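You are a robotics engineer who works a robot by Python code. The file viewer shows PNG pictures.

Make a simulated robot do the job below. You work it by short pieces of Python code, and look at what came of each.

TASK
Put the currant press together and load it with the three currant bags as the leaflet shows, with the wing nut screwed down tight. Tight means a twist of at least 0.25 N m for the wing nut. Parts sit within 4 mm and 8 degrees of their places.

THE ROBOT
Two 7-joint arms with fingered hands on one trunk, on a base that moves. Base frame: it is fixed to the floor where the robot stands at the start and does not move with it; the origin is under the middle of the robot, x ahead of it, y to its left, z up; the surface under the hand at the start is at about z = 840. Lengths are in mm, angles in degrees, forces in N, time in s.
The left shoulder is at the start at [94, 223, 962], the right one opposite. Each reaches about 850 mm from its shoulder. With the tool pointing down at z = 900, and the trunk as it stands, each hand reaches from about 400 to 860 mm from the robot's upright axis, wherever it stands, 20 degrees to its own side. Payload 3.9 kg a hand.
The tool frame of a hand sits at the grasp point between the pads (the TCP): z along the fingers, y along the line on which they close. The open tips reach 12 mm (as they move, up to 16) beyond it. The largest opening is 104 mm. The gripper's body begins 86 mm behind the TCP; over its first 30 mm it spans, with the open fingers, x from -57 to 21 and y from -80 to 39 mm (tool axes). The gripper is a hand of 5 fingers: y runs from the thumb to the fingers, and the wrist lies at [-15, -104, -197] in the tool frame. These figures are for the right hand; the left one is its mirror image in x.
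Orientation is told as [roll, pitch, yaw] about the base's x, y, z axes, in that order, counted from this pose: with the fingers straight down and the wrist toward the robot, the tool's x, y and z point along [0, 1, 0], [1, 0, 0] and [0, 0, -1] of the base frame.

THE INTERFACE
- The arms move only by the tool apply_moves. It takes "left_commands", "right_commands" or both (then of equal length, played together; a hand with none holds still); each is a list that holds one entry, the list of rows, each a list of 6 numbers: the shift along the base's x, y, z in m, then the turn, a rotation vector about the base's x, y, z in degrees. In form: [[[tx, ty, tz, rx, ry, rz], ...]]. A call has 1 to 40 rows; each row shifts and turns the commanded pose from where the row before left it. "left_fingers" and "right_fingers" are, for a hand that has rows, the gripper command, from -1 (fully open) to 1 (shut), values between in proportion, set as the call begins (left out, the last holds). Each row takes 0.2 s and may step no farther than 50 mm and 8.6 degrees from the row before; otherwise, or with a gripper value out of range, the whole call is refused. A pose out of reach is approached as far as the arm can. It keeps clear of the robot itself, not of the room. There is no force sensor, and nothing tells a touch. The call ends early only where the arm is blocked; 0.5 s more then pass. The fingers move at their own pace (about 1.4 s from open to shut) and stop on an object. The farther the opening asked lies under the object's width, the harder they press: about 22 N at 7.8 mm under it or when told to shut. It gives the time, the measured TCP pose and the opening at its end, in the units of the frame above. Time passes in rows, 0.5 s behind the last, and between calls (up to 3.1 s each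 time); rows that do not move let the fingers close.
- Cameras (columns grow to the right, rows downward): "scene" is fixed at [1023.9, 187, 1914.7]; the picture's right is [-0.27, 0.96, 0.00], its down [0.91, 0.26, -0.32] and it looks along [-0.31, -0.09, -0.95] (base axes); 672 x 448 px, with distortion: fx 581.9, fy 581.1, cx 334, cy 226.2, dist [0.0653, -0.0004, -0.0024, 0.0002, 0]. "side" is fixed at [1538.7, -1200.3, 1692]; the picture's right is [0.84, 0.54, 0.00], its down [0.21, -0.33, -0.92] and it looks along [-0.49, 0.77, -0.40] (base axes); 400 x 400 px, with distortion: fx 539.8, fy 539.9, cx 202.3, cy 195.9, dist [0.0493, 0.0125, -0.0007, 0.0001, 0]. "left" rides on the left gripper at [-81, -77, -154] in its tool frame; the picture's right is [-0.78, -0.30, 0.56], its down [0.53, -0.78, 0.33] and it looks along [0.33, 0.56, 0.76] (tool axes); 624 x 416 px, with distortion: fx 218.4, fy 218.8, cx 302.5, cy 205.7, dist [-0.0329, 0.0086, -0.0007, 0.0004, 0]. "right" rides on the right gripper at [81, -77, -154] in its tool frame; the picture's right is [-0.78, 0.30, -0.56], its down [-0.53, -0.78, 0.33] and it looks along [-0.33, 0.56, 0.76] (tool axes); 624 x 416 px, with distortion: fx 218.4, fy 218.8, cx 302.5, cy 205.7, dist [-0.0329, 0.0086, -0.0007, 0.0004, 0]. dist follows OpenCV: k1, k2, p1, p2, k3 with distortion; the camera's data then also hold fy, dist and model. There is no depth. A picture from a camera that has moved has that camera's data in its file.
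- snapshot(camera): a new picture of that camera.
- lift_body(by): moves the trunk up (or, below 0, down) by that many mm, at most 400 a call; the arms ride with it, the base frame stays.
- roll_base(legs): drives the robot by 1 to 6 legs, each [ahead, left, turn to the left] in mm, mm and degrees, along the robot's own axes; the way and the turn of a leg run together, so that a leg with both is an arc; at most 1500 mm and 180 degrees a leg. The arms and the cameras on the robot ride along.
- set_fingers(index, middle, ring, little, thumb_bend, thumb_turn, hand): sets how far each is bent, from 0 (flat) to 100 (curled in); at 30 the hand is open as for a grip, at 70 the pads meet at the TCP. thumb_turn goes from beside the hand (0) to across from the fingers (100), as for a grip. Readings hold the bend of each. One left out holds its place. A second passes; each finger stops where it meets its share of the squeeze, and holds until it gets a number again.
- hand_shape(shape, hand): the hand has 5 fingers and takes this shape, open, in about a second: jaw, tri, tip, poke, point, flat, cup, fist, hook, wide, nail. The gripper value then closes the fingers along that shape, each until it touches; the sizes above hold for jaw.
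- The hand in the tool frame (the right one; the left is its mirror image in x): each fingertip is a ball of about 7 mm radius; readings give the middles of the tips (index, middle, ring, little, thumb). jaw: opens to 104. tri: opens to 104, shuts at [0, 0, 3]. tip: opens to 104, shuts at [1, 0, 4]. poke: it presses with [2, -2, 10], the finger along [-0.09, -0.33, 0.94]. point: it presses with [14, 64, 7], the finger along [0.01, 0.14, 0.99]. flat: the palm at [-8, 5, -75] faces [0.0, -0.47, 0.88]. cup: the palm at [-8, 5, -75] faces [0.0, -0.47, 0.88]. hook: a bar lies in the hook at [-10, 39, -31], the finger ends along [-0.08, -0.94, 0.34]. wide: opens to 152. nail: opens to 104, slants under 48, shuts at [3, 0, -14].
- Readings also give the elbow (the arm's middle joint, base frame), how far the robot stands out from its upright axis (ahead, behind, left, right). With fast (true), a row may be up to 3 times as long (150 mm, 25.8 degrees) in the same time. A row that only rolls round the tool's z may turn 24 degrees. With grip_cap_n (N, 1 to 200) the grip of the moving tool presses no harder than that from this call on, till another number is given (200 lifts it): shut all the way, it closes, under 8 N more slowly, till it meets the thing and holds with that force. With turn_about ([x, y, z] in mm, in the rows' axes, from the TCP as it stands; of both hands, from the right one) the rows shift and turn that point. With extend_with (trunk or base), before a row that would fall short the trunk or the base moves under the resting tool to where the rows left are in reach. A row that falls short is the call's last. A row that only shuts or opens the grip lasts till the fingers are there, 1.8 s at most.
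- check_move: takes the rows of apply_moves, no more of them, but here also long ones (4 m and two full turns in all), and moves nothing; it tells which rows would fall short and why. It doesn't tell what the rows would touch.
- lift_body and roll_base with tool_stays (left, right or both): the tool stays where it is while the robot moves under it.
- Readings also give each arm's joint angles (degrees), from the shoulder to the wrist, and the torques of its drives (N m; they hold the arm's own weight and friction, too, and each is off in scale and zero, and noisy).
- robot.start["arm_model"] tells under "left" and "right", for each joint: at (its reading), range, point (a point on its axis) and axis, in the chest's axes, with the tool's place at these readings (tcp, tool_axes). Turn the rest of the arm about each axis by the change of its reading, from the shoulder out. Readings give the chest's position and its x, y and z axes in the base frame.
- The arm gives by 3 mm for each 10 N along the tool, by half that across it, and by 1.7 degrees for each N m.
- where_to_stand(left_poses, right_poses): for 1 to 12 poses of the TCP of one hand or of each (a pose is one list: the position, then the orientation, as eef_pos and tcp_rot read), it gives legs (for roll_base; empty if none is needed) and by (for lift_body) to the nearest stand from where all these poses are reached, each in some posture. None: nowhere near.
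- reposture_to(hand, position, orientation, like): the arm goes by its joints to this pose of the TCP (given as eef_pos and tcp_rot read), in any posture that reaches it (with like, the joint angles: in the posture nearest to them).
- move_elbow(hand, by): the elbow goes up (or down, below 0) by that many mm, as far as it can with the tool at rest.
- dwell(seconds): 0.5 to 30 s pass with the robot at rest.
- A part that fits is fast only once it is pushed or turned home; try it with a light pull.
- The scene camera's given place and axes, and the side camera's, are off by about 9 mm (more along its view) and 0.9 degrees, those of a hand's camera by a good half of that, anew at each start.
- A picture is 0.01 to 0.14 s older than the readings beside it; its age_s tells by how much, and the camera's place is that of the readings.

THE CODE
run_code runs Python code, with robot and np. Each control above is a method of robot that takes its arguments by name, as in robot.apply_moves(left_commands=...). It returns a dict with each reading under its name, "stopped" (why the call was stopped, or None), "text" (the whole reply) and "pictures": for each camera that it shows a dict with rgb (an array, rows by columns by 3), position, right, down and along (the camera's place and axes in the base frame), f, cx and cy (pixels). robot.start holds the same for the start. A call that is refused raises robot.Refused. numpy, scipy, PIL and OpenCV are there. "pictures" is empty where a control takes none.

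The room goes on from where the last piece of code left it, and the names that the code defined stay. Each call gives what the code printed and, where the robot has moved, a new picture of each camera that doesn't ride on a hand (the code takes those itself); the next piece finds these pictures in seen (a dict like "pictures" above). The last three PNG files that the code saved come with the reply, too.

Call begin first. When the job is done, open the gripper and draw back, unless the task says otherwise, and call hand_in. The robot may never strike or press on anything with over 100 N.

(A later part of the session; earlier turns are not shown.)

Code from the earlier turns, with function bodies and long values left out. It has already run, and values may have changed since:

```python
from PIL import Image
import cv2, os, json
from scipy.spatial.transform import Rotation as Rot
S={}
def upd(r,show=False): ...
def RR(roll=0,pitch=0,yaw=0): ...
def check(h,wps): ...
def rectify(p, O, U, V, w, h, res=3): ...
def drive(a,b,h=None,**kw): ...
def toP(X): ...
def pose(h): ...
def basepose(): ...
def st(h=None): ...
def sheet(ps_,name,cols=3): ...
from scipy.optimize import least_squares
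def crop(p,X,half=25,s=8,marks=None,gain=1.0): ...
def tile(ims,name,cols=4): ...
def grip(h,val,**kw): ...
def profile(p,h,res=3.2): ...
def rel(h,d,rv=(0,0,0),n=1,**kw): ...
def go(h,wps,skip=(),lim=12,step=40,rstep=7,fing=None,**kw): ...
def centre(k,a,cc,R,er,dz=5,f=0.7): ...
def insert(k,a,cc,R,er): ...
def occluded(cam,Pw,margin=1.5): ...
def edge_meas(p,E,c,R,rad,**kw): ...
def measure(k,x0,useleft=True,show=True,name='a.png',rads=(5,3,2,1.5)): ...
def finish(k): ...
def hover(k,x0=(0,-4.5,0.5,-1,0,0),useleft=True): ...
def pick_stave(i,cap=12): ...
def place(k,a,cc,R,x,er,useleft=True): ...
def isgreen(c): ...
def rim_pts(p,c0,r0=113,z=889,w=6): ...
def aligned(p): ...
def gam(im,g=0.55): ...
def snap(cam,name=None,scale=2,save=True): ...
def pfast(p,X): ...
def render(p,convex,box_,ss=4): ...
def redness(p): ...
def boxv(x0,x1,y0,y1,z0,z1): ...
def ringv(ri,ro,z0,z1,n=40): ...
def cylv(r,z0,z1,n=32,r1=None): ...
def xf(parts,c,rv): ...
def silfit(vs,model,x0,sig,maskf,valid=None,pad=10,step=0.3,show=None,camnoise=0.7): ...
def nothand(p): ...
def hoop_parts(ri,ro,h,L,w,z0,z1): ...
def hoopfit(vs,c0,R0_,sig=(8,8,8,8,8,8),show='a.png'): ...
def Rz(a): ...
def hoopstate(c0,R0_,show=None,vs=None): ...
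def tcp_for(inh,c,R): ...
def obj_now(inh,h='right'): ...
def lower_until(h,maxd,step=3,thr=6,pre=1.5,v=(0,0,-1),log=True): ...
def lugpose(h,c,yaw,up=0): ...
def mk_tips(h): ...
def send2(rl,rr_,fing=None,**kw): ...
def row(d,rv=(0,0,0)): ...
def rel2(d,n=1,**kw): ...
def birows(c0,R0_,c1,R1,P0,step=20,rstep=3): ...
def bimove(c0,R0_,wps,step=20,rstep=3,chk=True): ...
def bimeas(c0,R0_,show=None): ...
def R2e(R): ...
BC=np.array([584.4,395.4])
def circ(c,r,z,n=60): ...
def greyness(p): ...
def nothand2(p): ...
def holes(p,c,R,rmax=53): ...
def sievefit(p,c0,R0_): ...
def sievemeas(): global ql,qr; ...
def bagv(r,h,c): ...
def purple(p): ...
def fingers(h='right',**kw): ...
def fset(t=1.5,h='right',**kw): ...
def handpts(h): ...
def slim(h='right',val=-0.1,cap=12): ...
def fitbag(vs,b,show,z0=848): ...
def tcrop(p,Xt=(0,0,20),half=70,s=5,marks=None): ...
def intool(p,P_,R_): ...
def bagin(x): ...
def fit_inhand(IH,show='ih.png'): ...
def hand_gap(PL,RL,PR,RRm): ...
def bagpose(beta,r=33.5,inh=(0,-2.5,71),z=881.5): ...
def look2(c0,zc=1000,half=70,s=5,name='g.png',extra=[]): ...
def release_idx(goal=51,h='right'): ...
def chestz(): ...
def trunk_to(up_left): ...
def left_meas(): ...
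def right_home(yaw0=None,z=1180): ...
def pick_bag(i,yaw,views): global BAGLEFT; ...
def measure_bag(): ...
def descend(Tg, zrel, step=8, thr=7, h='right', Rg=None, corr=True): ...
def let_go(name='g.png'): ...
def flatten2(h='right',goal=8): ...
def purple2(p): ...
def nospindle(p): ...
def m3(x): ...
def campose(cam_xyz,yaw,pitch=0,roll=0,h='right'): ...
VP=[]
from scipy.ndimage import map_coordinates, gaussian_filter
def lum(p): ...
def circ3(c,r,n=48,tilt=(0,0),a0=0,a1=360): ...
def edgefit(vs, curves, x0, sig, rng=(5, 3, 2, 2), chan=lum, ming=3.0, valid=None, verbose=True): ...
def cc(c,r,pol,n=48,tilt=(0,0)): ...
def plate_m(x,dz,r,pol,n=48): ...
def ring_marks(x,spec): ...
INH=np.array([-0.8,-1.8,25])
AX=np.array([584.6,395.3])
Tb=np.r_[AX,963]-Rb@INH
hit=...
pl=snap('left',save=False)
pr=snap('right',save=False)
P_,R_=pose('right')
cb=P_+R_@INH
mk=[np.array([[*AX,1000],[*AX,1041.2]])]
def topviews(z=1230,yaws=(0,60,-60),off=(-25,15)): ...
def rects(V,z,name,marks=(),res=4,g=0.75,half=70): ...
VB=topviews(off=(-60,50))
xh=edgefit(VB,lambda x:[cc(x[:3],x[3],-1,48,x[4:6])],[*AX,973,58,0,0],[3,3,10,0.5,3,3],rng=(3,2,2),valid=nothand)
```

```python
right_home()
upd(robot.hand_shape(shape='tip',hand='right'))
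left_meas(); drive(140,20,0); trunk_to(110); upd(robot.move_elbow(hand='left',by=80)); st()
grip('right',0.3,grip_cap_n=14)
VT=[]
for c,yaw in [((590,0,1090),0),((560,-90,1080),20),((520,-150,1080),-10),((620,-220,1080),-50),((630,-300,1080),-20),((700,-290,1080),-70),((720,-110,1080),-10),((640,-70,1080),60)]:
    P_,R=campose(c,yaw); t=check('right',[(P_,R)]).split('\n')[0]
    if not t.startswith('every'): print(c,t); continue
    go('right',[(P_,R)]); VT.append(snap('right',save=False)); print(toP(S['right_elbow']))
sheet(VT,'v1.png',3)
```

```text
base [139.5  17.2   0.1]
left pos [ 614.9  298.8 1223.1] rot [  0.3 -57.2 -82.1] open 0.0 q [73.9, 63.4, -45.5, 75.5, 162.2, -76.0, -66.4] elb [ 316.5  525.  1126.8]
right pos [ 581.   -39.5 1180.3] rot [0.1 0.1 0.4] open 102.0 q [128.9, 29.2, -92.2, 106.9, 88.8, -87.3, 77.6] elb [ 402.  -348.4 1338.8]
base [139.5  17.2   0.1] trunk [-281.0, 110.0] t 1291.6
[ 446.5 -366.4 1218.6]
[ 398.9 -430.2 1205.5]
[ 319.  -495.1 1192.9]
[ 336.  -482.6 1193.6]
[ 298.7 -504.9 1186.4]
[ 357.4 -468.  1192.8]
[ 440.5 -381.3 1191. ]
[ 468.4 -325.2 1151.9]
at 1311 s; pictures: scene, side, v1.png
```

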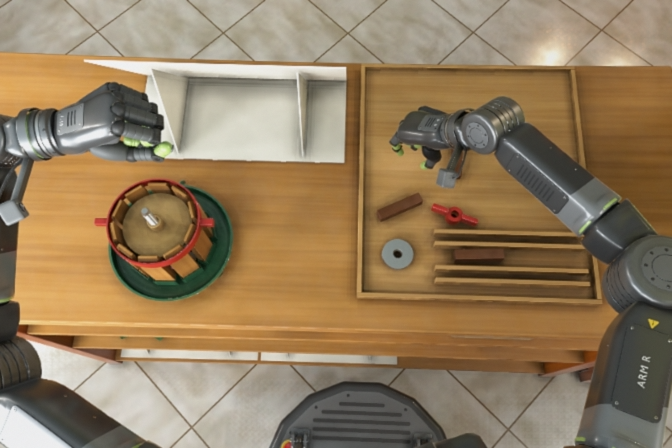

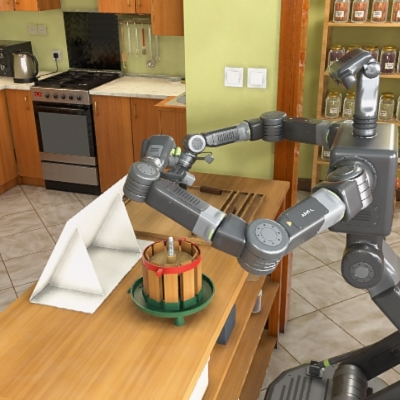

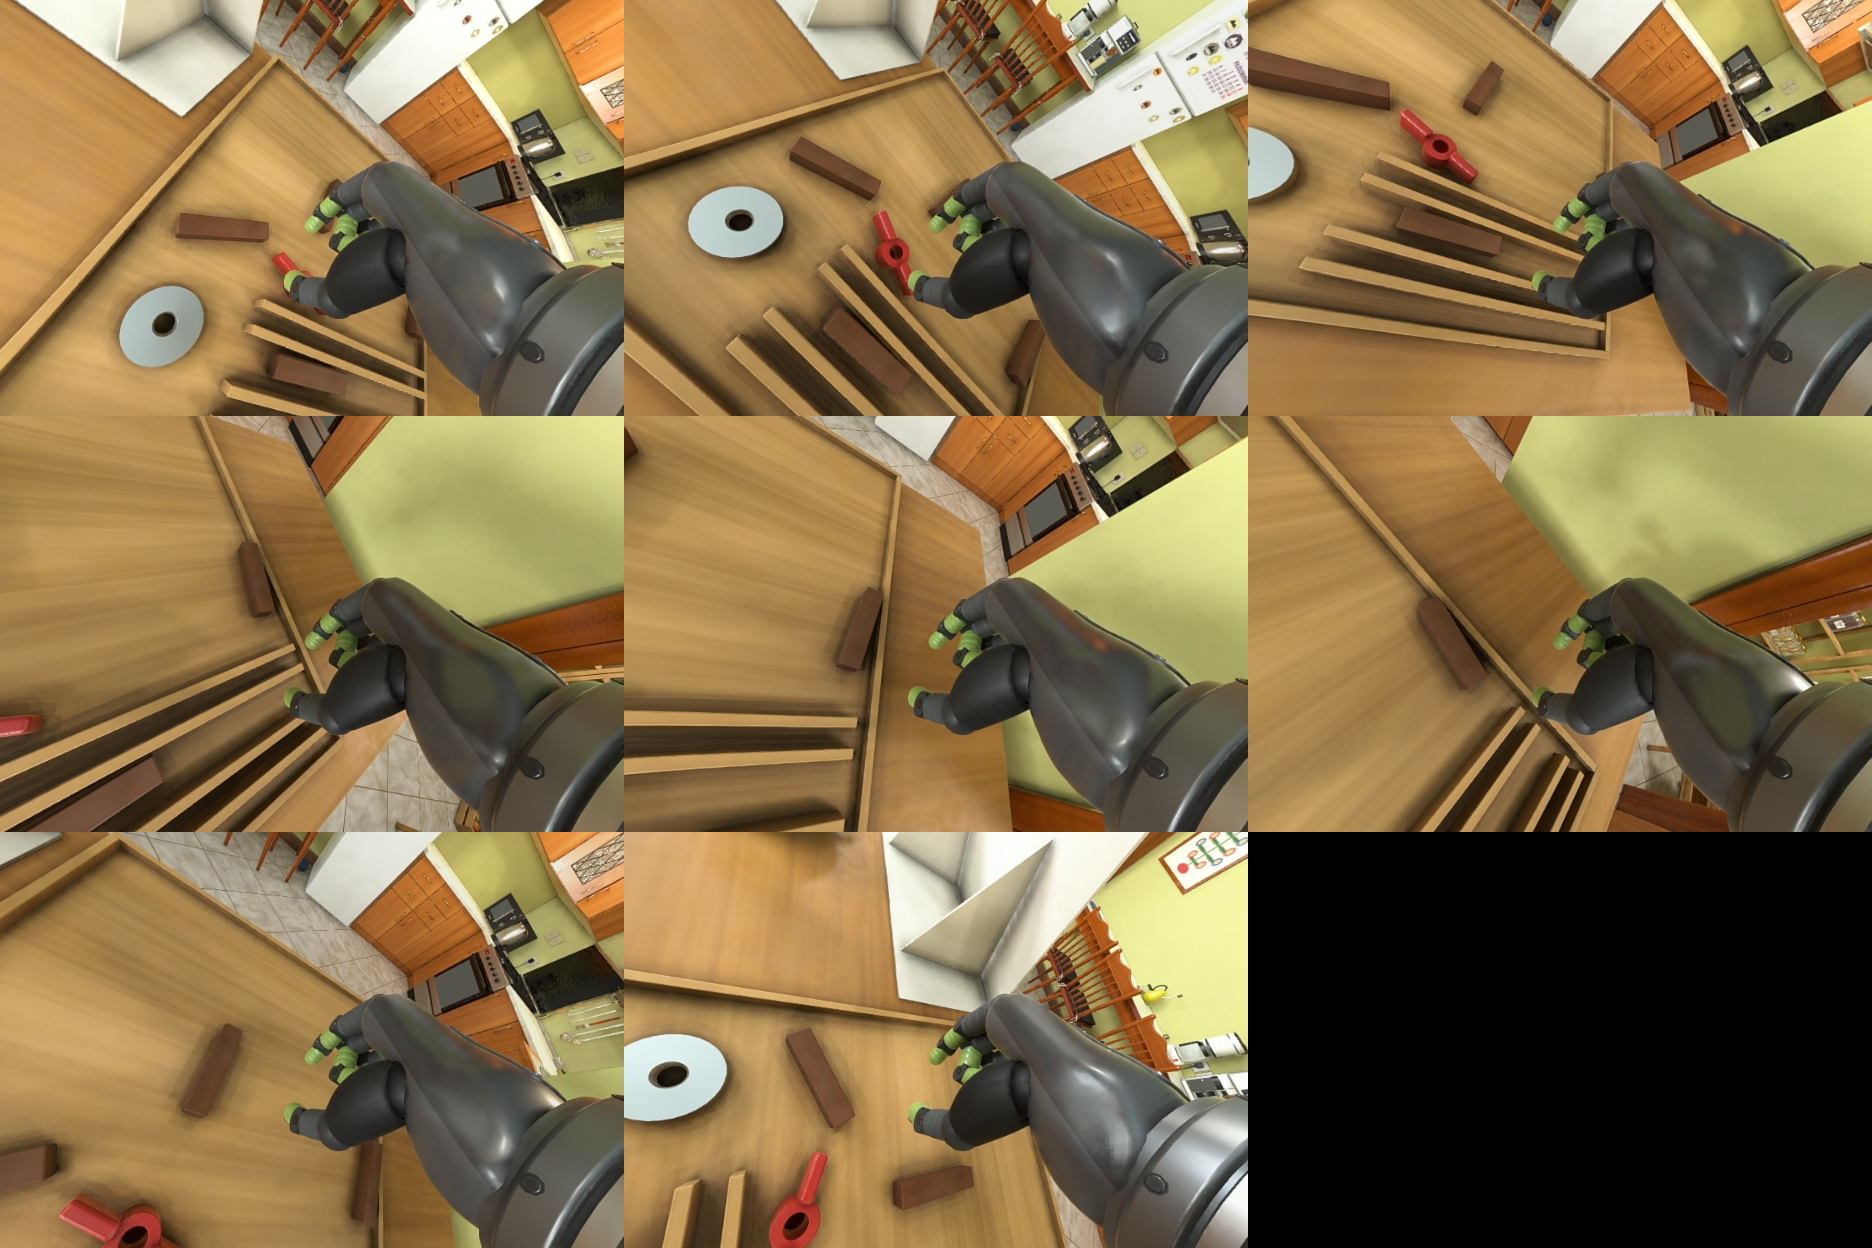

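```python
def brown(p):
    f=cv2.GaussianBlur(p['rgb'].astype(np.float32),(0,0),0.5)+2; gr=f[...,1]/f[...,0]; bg=f[...,2]/f[...,1]
    return np.clip(((bg-gr)+0.13)/0.22,0,1)*(gr>0.42)
Image.fromarray(np.hstack([(brown(VT[i])*255).astype(np.uint8) for i in(1,4,7)])).save('a.png')
def blockv(c,ang,L=88,W=18,H=20,z0=848):
    V=np.array([[a*L/2,b*W/2,h] for a in(-1,1) for b in(-1,1) for h in(0,H)]); return [V@Rz(ang).T+[c[0],c[1],z0]]
def vis(vs,c,dmax=420):
    out=[]
    for p in vs:
        u=pfast(p,np.array([c],float))[0]
        if 45<u[0]<580 and 30<u[1]<390 and nothand2(p)[int(u[1]),int(u[0])] and np.linalg.norm(p['position']-c)<dmax and (np.array(c)-p['position'])@p['along']>0: out.append(p)
    return out
BL={}
for k,c,a in [('A',(793,-138),0),('B',(678,-25),-63),('C',(722,-363),-8),('D',(586,-175),90)]:
    vs=vis(VT+VP,[*c,860])[:6]
    BL[k]=silfit(vs,lambda x:blockv(x[:2],x[2],*x[3:6]),[*c,a,88,18,20],[15,15,15,5,3,3],brown,valid=lambda p:nothand2(p),show='blk%s.png'%k if k in 'BC' else None); print(k,len(vs),BL[k])
```

```text
A 6 [ 788.4 -139.6   -3.9   83.2   11.2   16.2]
B 5 [676.5 -25.6 -63.4  86.8  13.6  17.4]
C 6 [ 719.3 -362.7   -8.8   85.9    8.    10.1]
D 3 [ 585.1 -174.8   92.1   86.7   14.5   18.3]
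at 1311 s; pictures: a.png, blkB.png, blkC.png
```

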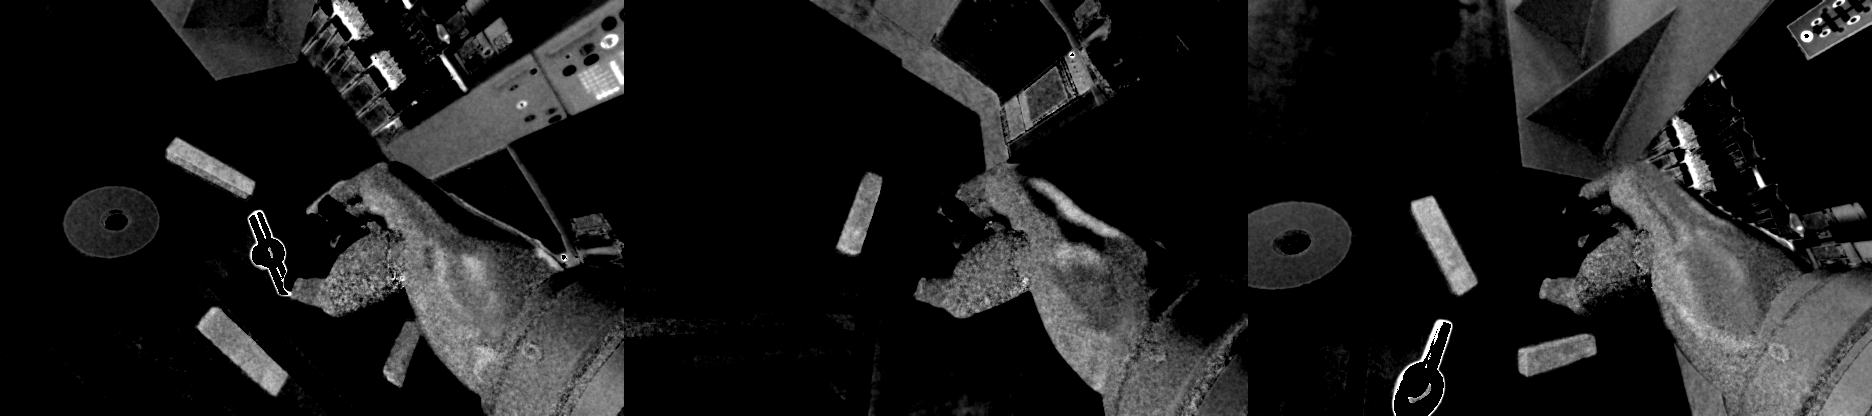

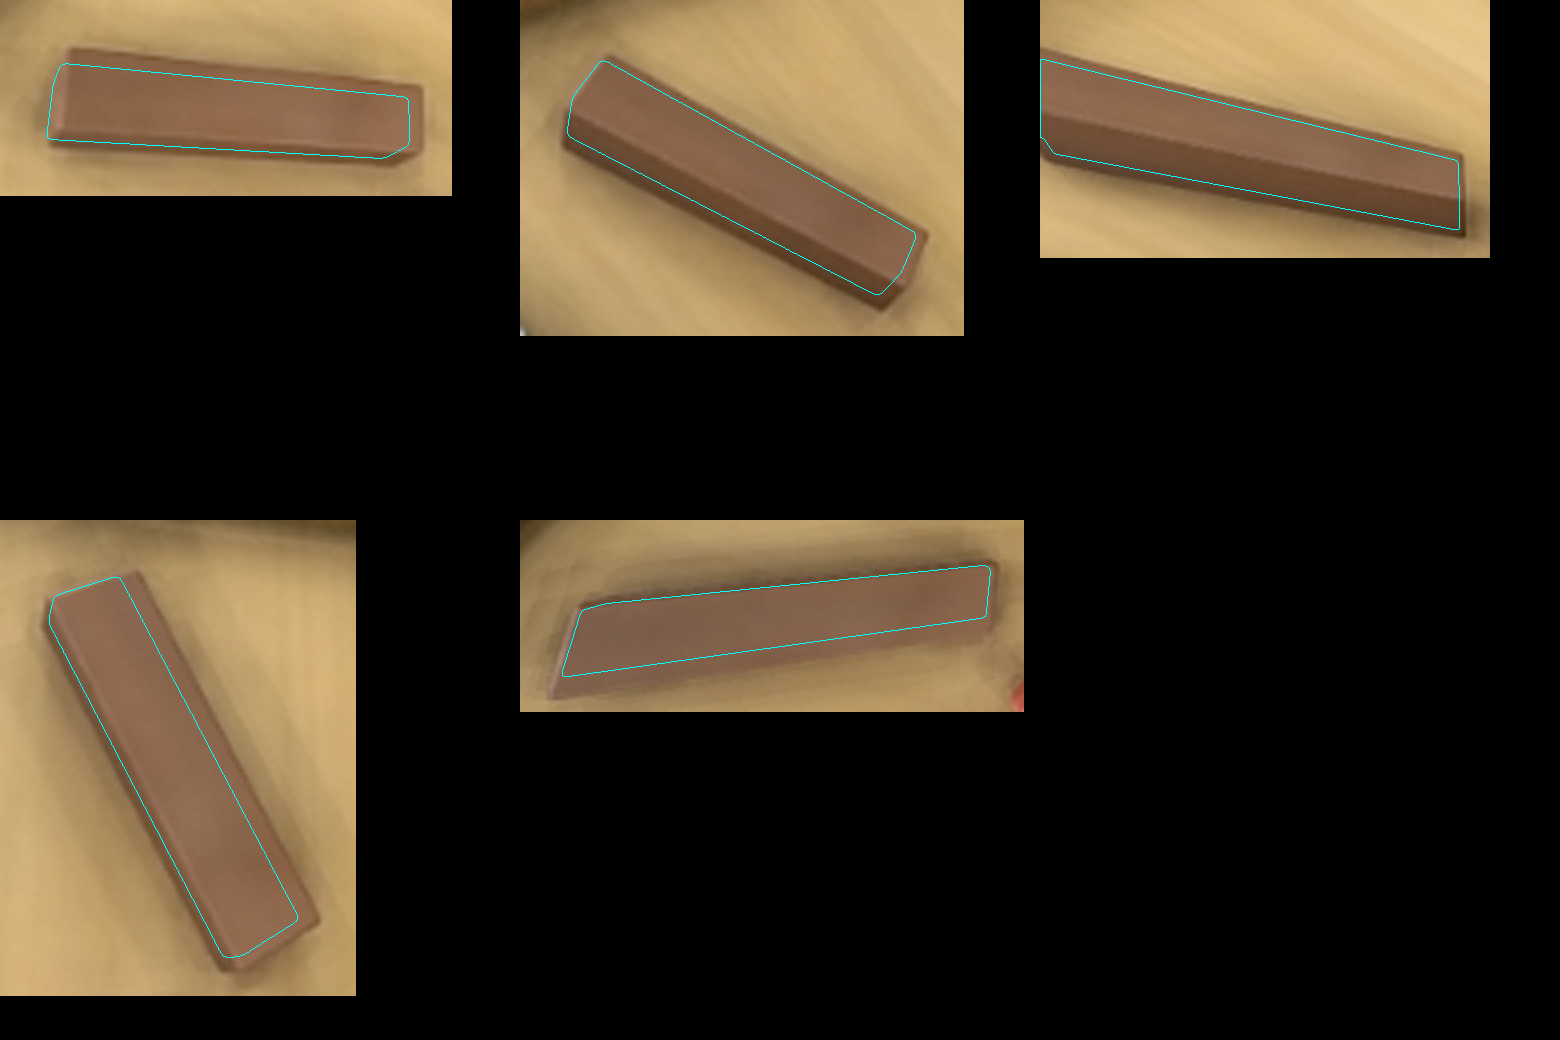

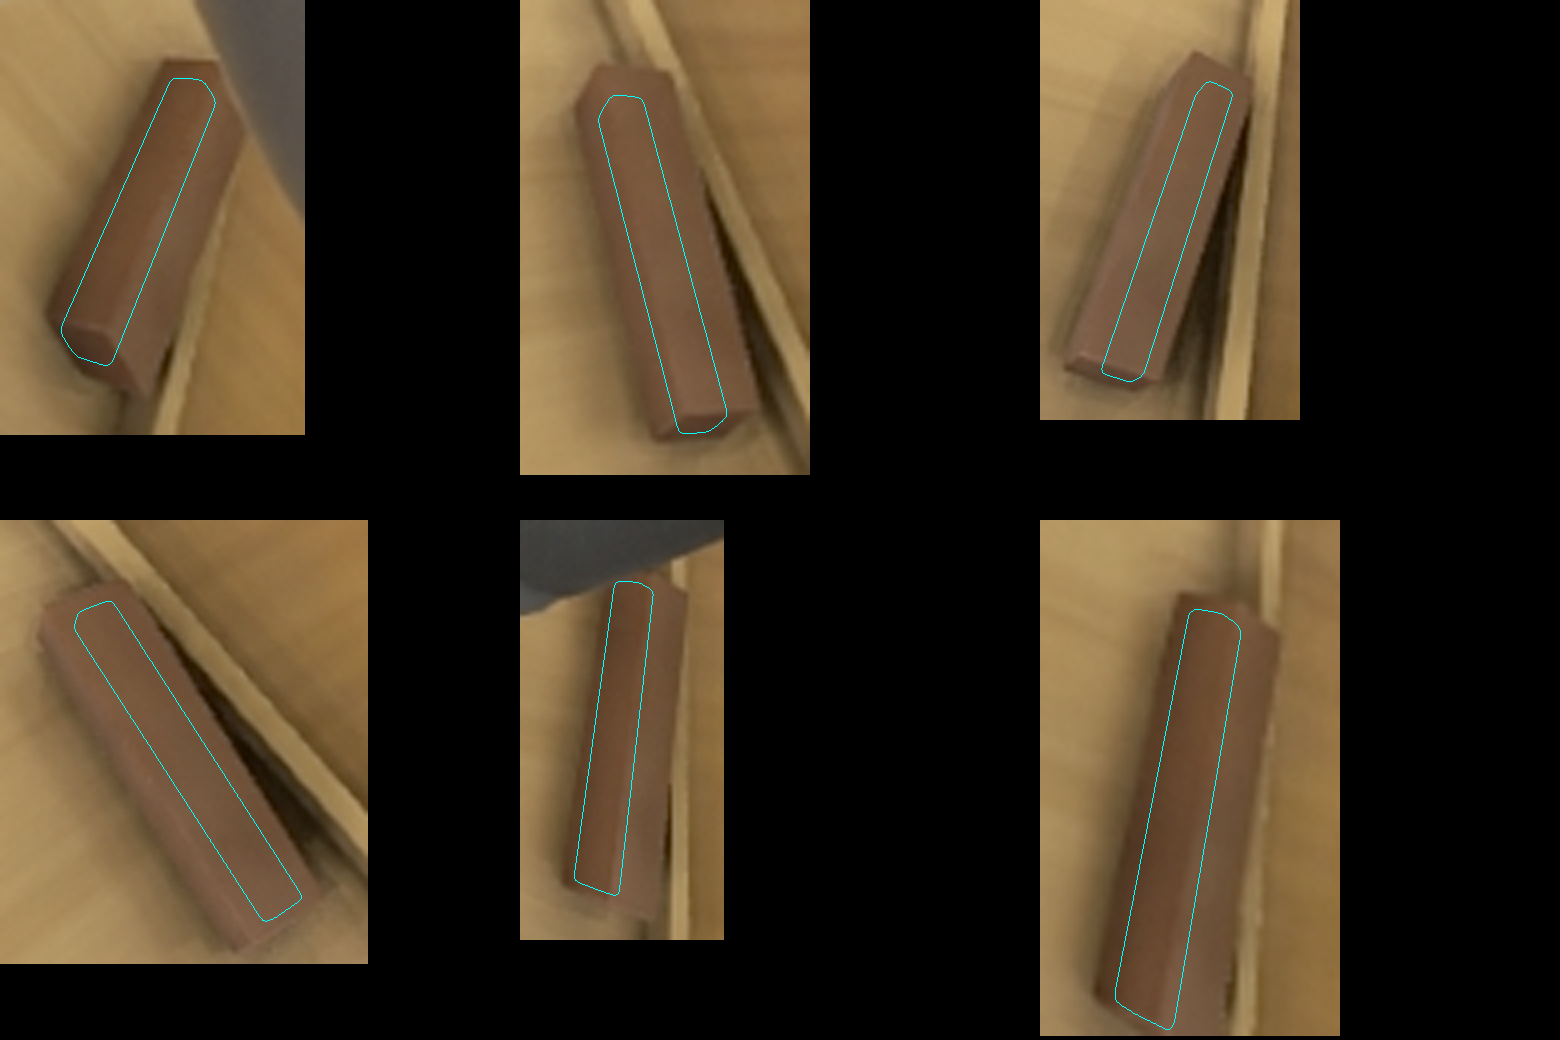

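```python
def blockchan(p):
    f=cv2.GaussianBlur(p['rgb'].astype(np.float32),(0,0),0.6)+2; gr=f[...,1]/f[...,0]; bg=f[...,2]/f[...,1]
    return -np.clip(bg-gr,-0.25,0.1)*220+0.45*lum(p)
def hullfit(vs,model,x0,sig,chan=blockchan,rng=(5,3,2,1.5),ming=3.,valid=None,pol=1,show=None,spacing=2.5,verbose=True):
    x0=np.array(x0,float); x=x0.copy(); L=[chan(p) for p in vs]; M=[valid(p) if valid else None for p in vs]
    for w in rng:
        obs=[]; V=model(x)
        for vi,(p,I) in enumerate(zip(vs,L)):
            uv=pfast(p,V); h=cv2.convexHull(uv.astype(np.float32),returnPoints=False).ravel(); cen=uv.mean(0)
            for i,j in zip(h,np.roll(h,-1)):
                ln=np.linalg.norm(uv[i]-uv[j]); m=int(ln/spacing)
                if m<2: continue
                t=((np.arange(m)+0.5)/m); t=t[(t*ln>1.5)&((1-t)*ln>1.5)]
                if not len(t): continue
                a=pfast(p,V[i]+t[:,None]*(V[j]-V[i])); d=(uv[j]-uv[i])/ln; n=np.array([d[1],-d[0]]); n*=np.sign(n@(uv[i]-cen))
                s=np.arange(-w,w+0.01,0.25); Q=a[:,None]+s[None,:,None]*n
                v=map_coordinates(I,[Q[...,1],Q[...,0]],order=1,mode='nearest'); g=np.gradient(gaussian_filter(v,(0,1.5)),0.25,axis=1); g=g*pol if pol else np.abs(g)
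                k=g.argmax(1); ok=(g.max(1)>ming)&(k>0)&(k<len(s)-1)&(a[:,0]>3)&(a[:,1]>3)&(a[:,0]<I.shape[1]-4)&(a[:,1]<I.shape[0]-4)
                if M[vi] is not None: ok&=M[vi][np.clip(a[:,1].astype(int),0,I.shape[0]-1),np.clip(a[:,0].astype(int),0,I.shape[1]-1)]>0.5
                if ok.any(): obs.append((vi,i,j,t[ok],(a+s[k][:,None]*n)[ok],n))
        def res(y):
            V=model(y); return np.r_[np.concatenate([(pfast(vs[vi],V[i]+t[:,None]*(V[j]-V[i]))-q)@n for vi,i,j,t,q,n in obs]),(y-x0)/np.array(sig)*0.5]
        s_=least_squares(res,x,loss='soft_l1',f_scale=0.5); x=s_.x
    if verbose: print('n',len(s_.fun),'med',np.round(np.median(np.abs(s_.fun)),2))
    if show:
        ims=[]; V=model(x)
        for p in vs:
            uv=pfast(p,V); h=cv2.convexHull(uv.astype(np.float32),returnPoints=False).ravel(); h=np.r_[h,h[0]]
            half=int(max(np.ptp(uv[:,0]),np.ptp(uv[:,1]))/2+12)
            ln=[np.linspace(V[i],V[j],8) for i,j in zip(h[:-1],h[1:])]
            ims.append(cv2.resize(crop(p,V.mean(0),half,max(1,500//(2*half)+1),marks=ln,gain=1.2),(500,500),interpolation=cv2.INTER_AREA))
        tile(ims,show,min(3,len(ims)))
    return x
for k in 'ABCD':
    c=BL[k]; vs=vis(VT+VP,[*c[:2],860])[:6]
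    BL[k]=hullfit(vs,lambda x:blockv(x[:2],x[2],*x[3:6])[0],[*c[:3],90,18,20],[15,15,15,5,3,3],valid=nothand2,show='blk%s.png'%k if k in 'BCD' else None); print(k,len(vs),BL[k])
```

```text
n 405 med 0.46
A 6 [ 788.8 -140.2   -3.3   90.8   20.3   17.4]
n 497 med 0.52
B 5 [676.5 -27.  -63.4  89.4  18.8  19.1]
n 397 med 0.52
C 6 [ 718.9 -359.6   -9.3   89.1   19.5   20.9]
n 258 med 0.54
D 3 [ 585.4 -176.    93.6   92.8   22.3   15.2]
at 1311 s; pictures: blkB.png, blkC.png, blkD.png
```

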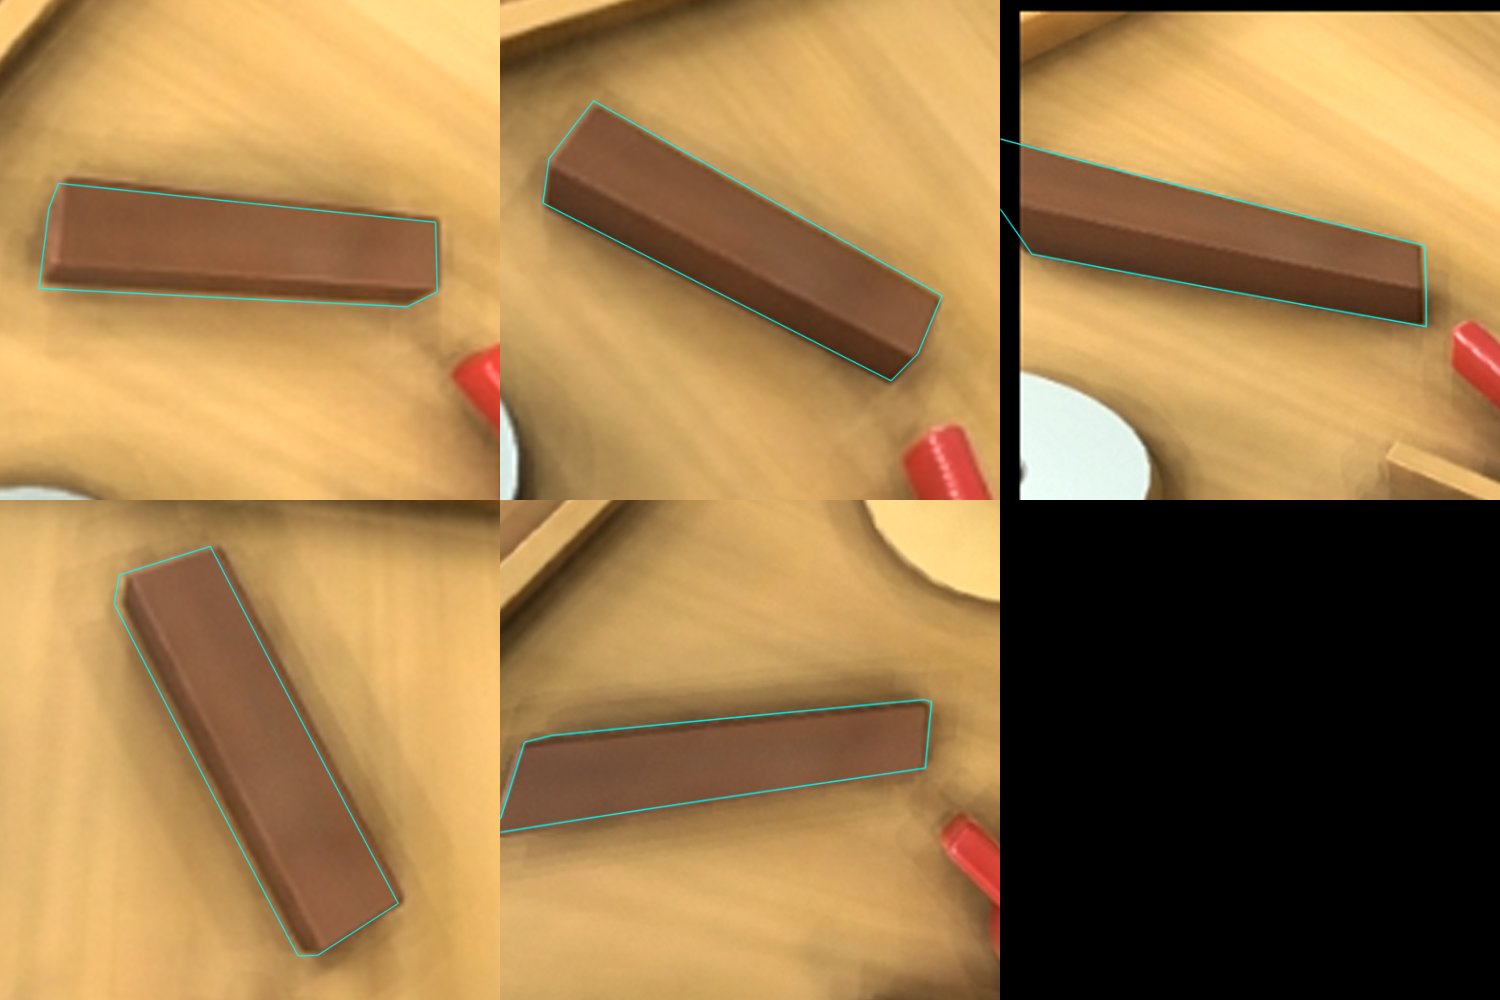

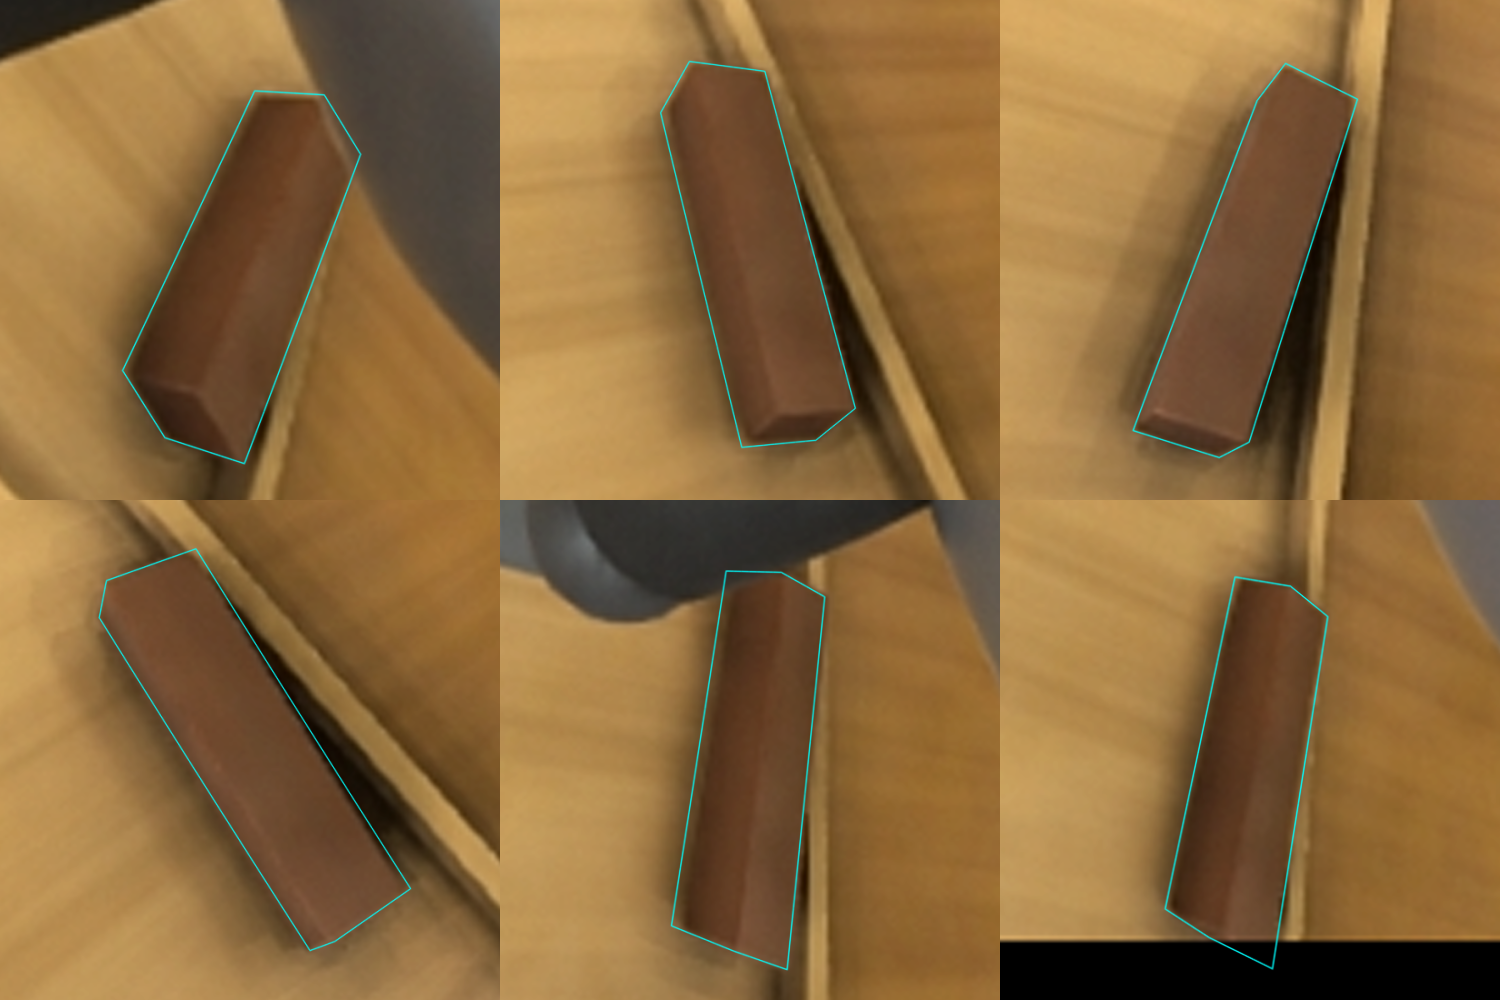

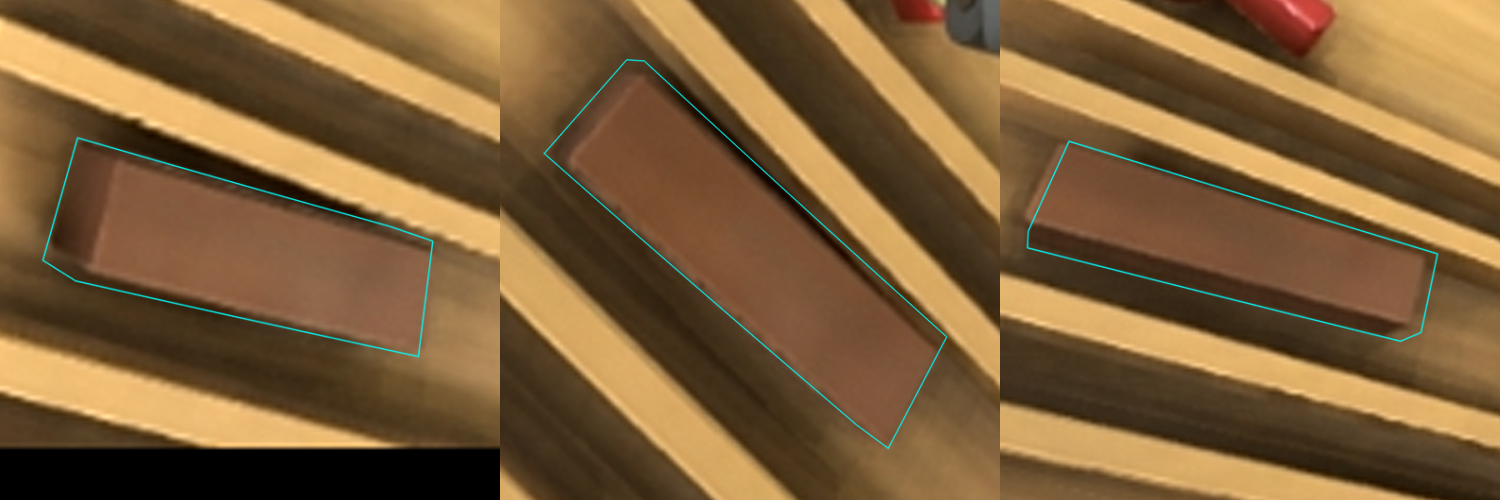

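```python
def topv(p,c,z,half=60,res=5,marks=(),g=0.8):
    O=np.array([c[0]+half,c[1]+half,z]); im=gam(rectify(p,O,np.array([0,-1.,0]),np.array([-1.,0,0]),2*half,2*half,res),g).copy()
    for v in range(int(np.ceil((c[1]-half)/10))*10,int(c[1]+half)+1,10):
        u=int((O[1]-v)*res); cv2.line(im,(u,0),(u,14 if v%20 else 24),(0,255,255),1)
        if v%20==0: cv2.putText(im,str(v),(u-14,36),0,0.4,(0,255,255),1)
    for v in range(int(np.ceil((c[0]-half)/10))*10,int(c[0]+half)+1,10):
        u=int((O[0]-v)*res); cv2.line(im,(0,u),(14 if v%20 else 24,u),(0,255,255),1)
        if v%20==0: cv2.putText(im,str(v),(26,u+4),0,0.4,(0,255,255),1)
    for ln in marks:
        q=np.c_[(O[1]-ln[:,1])*res,(O[0]-ln[:,0])*res]; cv2.polylines(im,[np.round(q*16).astype(np.int32)],False,(0,255,255),1,cv2.LINE_AA,4)
    return im
def blkrect(c,ang,z=866,L=89,W=18): return np.array([[-L/2,-W/2,0],[L/2,-W/2,0],[L/2,W/2,0],[-L/2,W/2,0],[-L/2,-W/2,0]])@Rz(ang).T+[c[0],c[1],z]
ims=[topv(VT[i],BL['C'],866,marks=[blkrect(BL['C'],BL['C'][2])]) for i in(3,4,5)]+[topv(VT[i],BL['D'],866,marks=[blkrect(BL['D'],BL['D'][2])]) for i in(0,1,2)]
tile(ims,'g.png',3)
```

```text
at 1311 s; pictures: g.png
```

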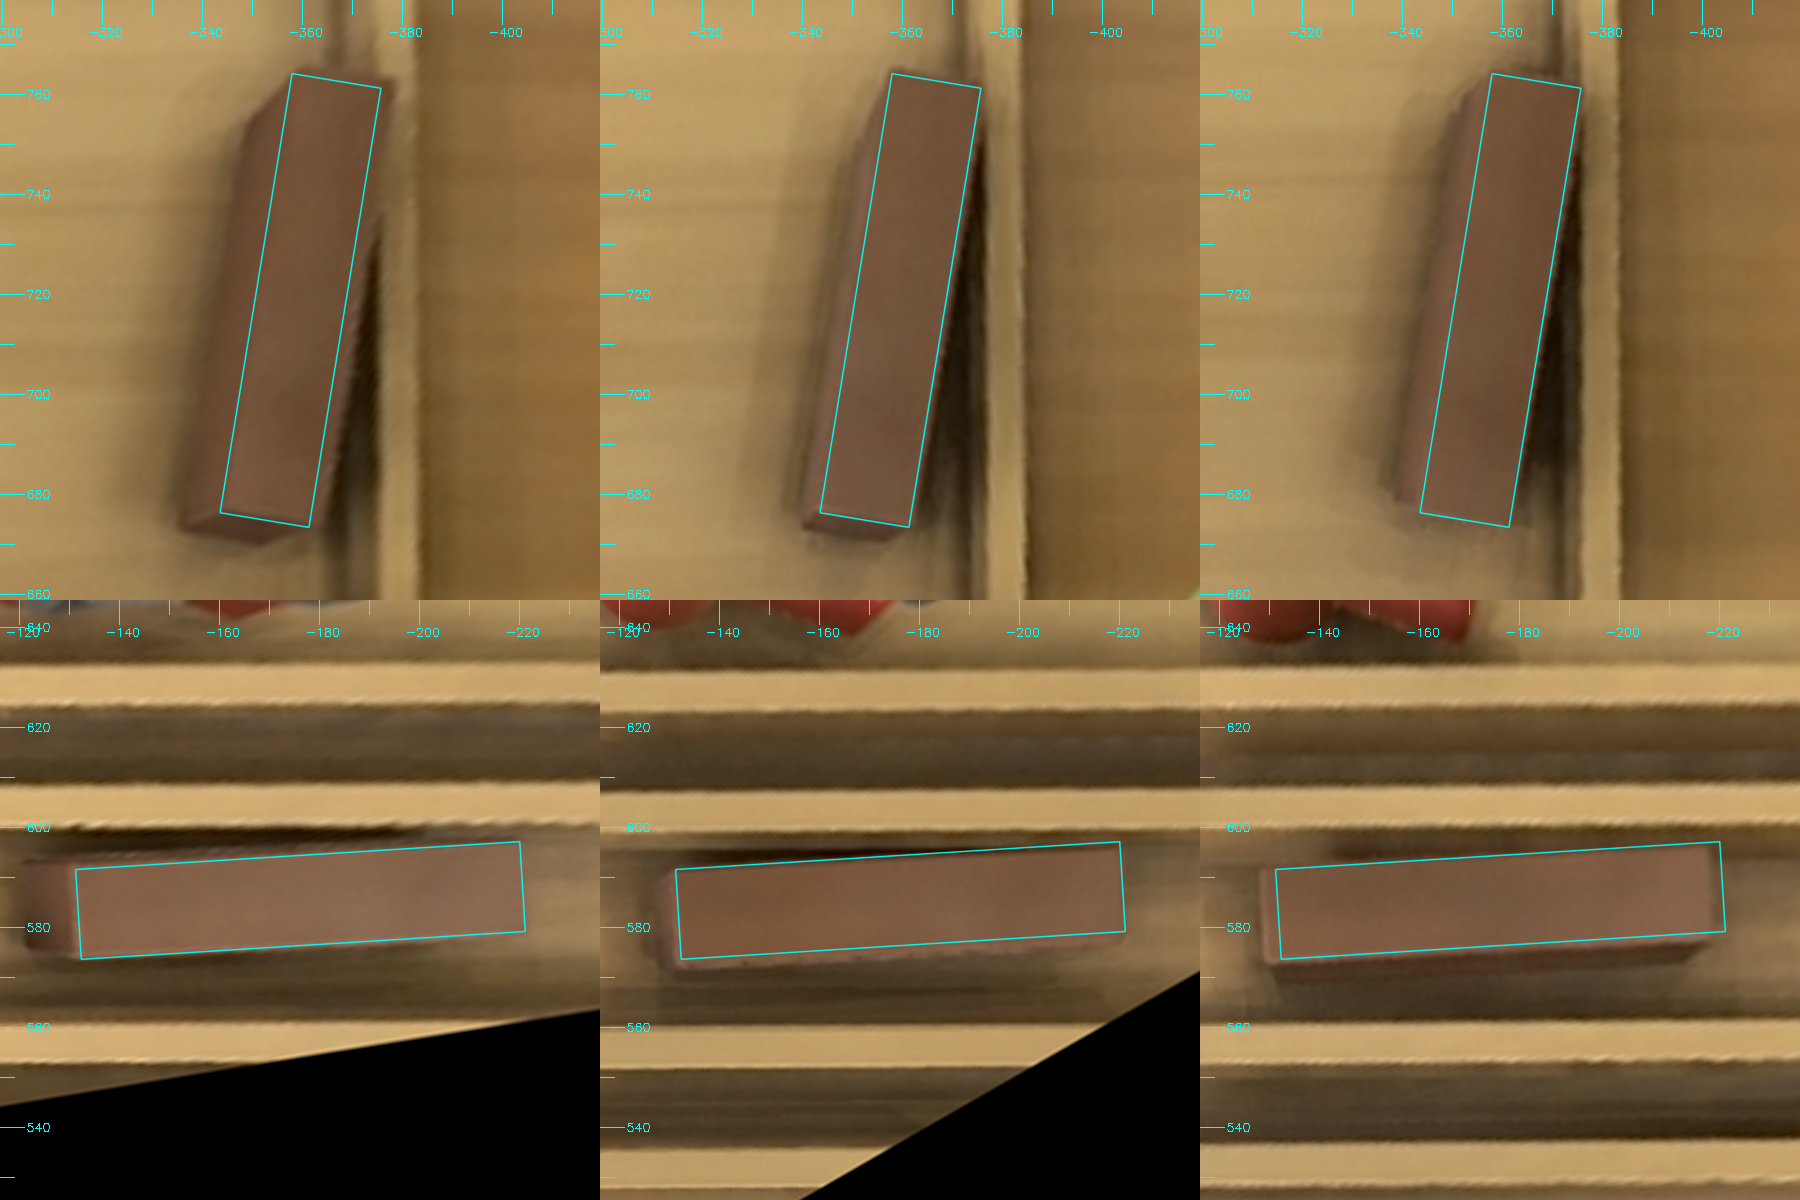

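```python
def pick_block(c,yaw,s=22.5,z=864,op=0.3,cap=16,refit=True,key=None):
    R=RR(0,0,yaw); T=np.r_[c[:2],z]-R@[s,-1.5,0]
    grip('right',op,grip_cap_n=cap)
    go('right',[(T+[0,0,90],R),(T+[0,0,40],R)],skip=('tray',)); V=[snap('right',save=False)]
    hit=descend(T,0,step=6,thr=6); print(pose('right')[0]-T)
    if hit: raise Exception('contact')
    pa=snap('right',save=False)
    grip('right',1,grip_cap_n=cap); upd(robot.dwell(seconds=1.0)); print(S['right_bend'],S['right_fingertips'],S['right_opening'])
    pb=snap('right',save=False)
    rel('right',[0,0,15],n=3); upd(robot.dwell(seconds=1.5)); print(S['right_fingertips'],S['right_opening'])
    pc=snap('right',save=False)
    tile([tcrop(p,(20,0,8),70,4) for p in (pa,pb,pc)],'g.png',3)
pick_block(BL['B'],26.6)
```

```text
[(31.0, -3.8), (24.2, -0.6), (19.0, -1.6), (14.3, 0.4), (7.4, -1.5), (0.6, -1.4)] xy err [-0.6  0.2]
[-1.4 -0.7  0.6]
[65.0, 100.0, 100.0, 100.0, 63.0, 100.0] [[0.8, 13.3, 3.9], [-7.9, -1.1, -57.9], [-24.9, -4.9, -66.0], [-37.5, -6.1, -71.2], [0.3, -16.3, 3.5]] 14.1
[[0.8, 13.3, 3.9], [-7.9, -1.1, -57.9], [-24.9, -4.9, -66.0], [-37.5, -6.1, -71.2], [1.0, -16.3, 3.5]] 13.9
at 1323 s; pictures: scene, side, g.png
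```

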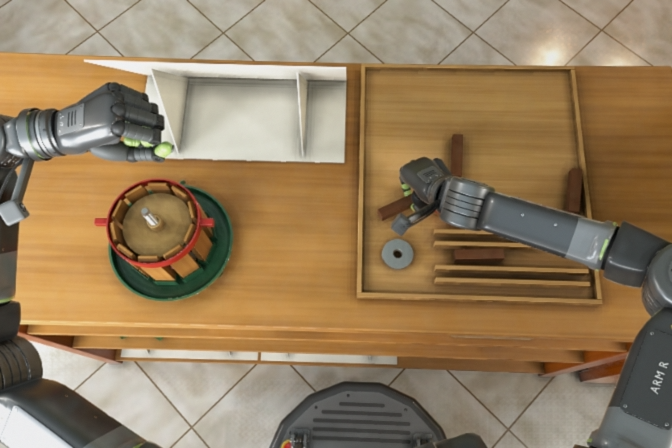

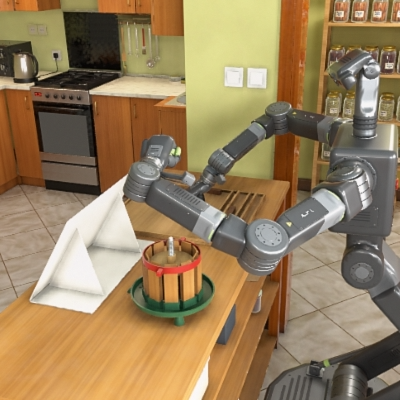

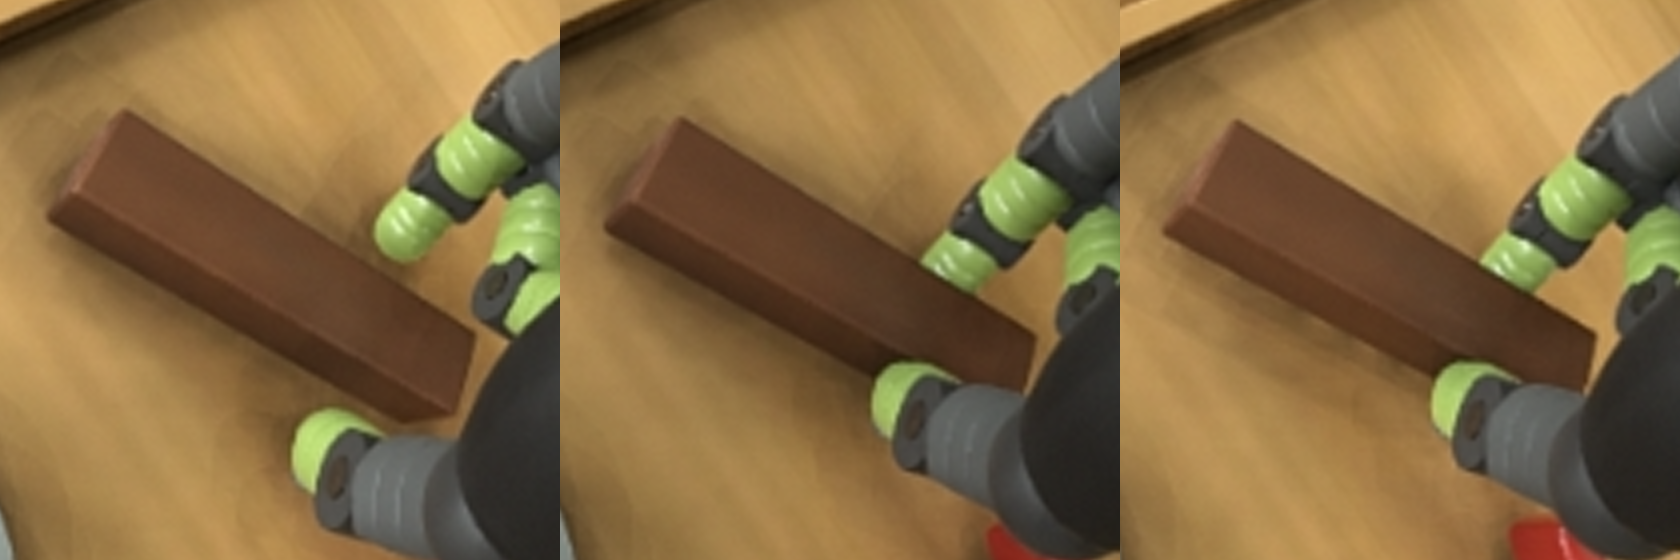

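```python
def blockin(x):  # centre, rotvec (deg), L,W,H  in the tool frame
    L,W,H=x[6:9] if len(x)>6 else BD
    V=np.array([[a*L/2,b*W/2,c*H/2] for a in(-1,1) for b in(-1,1) for c in(-1,1)]); return V@Rot.from_rotvec(np.radians(x[3:6])).as_matrix().T+x[:3]
def chanL(p):
    f=cv2.GaussianBlur(p['rgb'].astype(np.float32),(0,0),0.6)+2; return np.clip(f[...,1]/f[...,0],0.6,1.0)*150+0.5*lum(p)
def notfing(p):
    f=p['rgb'].astype(float); g=((f.max(2)-f.min(2))<0.15*f.max(2)+3)&(f.max(2)<175)|((f[...,1]>1.08*f[...,0])&(f[...,1]>1.3*f[...,2]))
    return 1-cv2.dilate(g.astype(np.uint8),np.ones((5,5)))
def measure_block(yaws=(0,70),free=False,s=22.5,lift=True):
    b=basepose(); M=np.array([b[0]+430,b[1]+50,1205.]); P_,R=pose('right')
    if lift: go('right',[(P_+[0,0,30],R,15),(P_+[-10,0,130],R,25),((P_+M)/2*[1,1,0]+[0,0,1150],RR(0,0,yaws[0]),30),(M,RR(0,0,yaws[0]),30)],skip=('tray',))
    IH=[]
    for i,y in enumerate(yaws):
        if i or not lift: go('right',[(M,RR(0,0,y))])
        upd(robot.dwell(seconds=0.5)); IH.append(intool(snap('left',save=False),*pose('right'))); pr=snap('right',save=False); IH.append(intool(pr,*pr['tcp']))
    ch=lambda p: chanL(p) if p['hand']=='left' else blockchan(p)
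    x0=[s,-1.5,6.5,0,0,0]+([89,18.5,18.5] if free else []); sig=[5,3,2,3,5,5]+([3,3,3] if free else [])
    x=hullfit(IH,blockin,x0,sig,chan=ch,valid=notfing,show='ih.png'); print(x,S['right_opening']); return x,IH
BD=(89,18.5,18.5)
xb,IH=measure_block(free=True)
Image.fromarray(profile(IH_ if False else snap('left',save=False),'right')).save('prof.png') if False else None
```

```text
n 157 med 0.22
[22.  -1.5  7.1  0.8 -2.8  0.6 88.6 19.9 17.4] 13.7
at 1331 s; pictures: scene, side, ih.png
```

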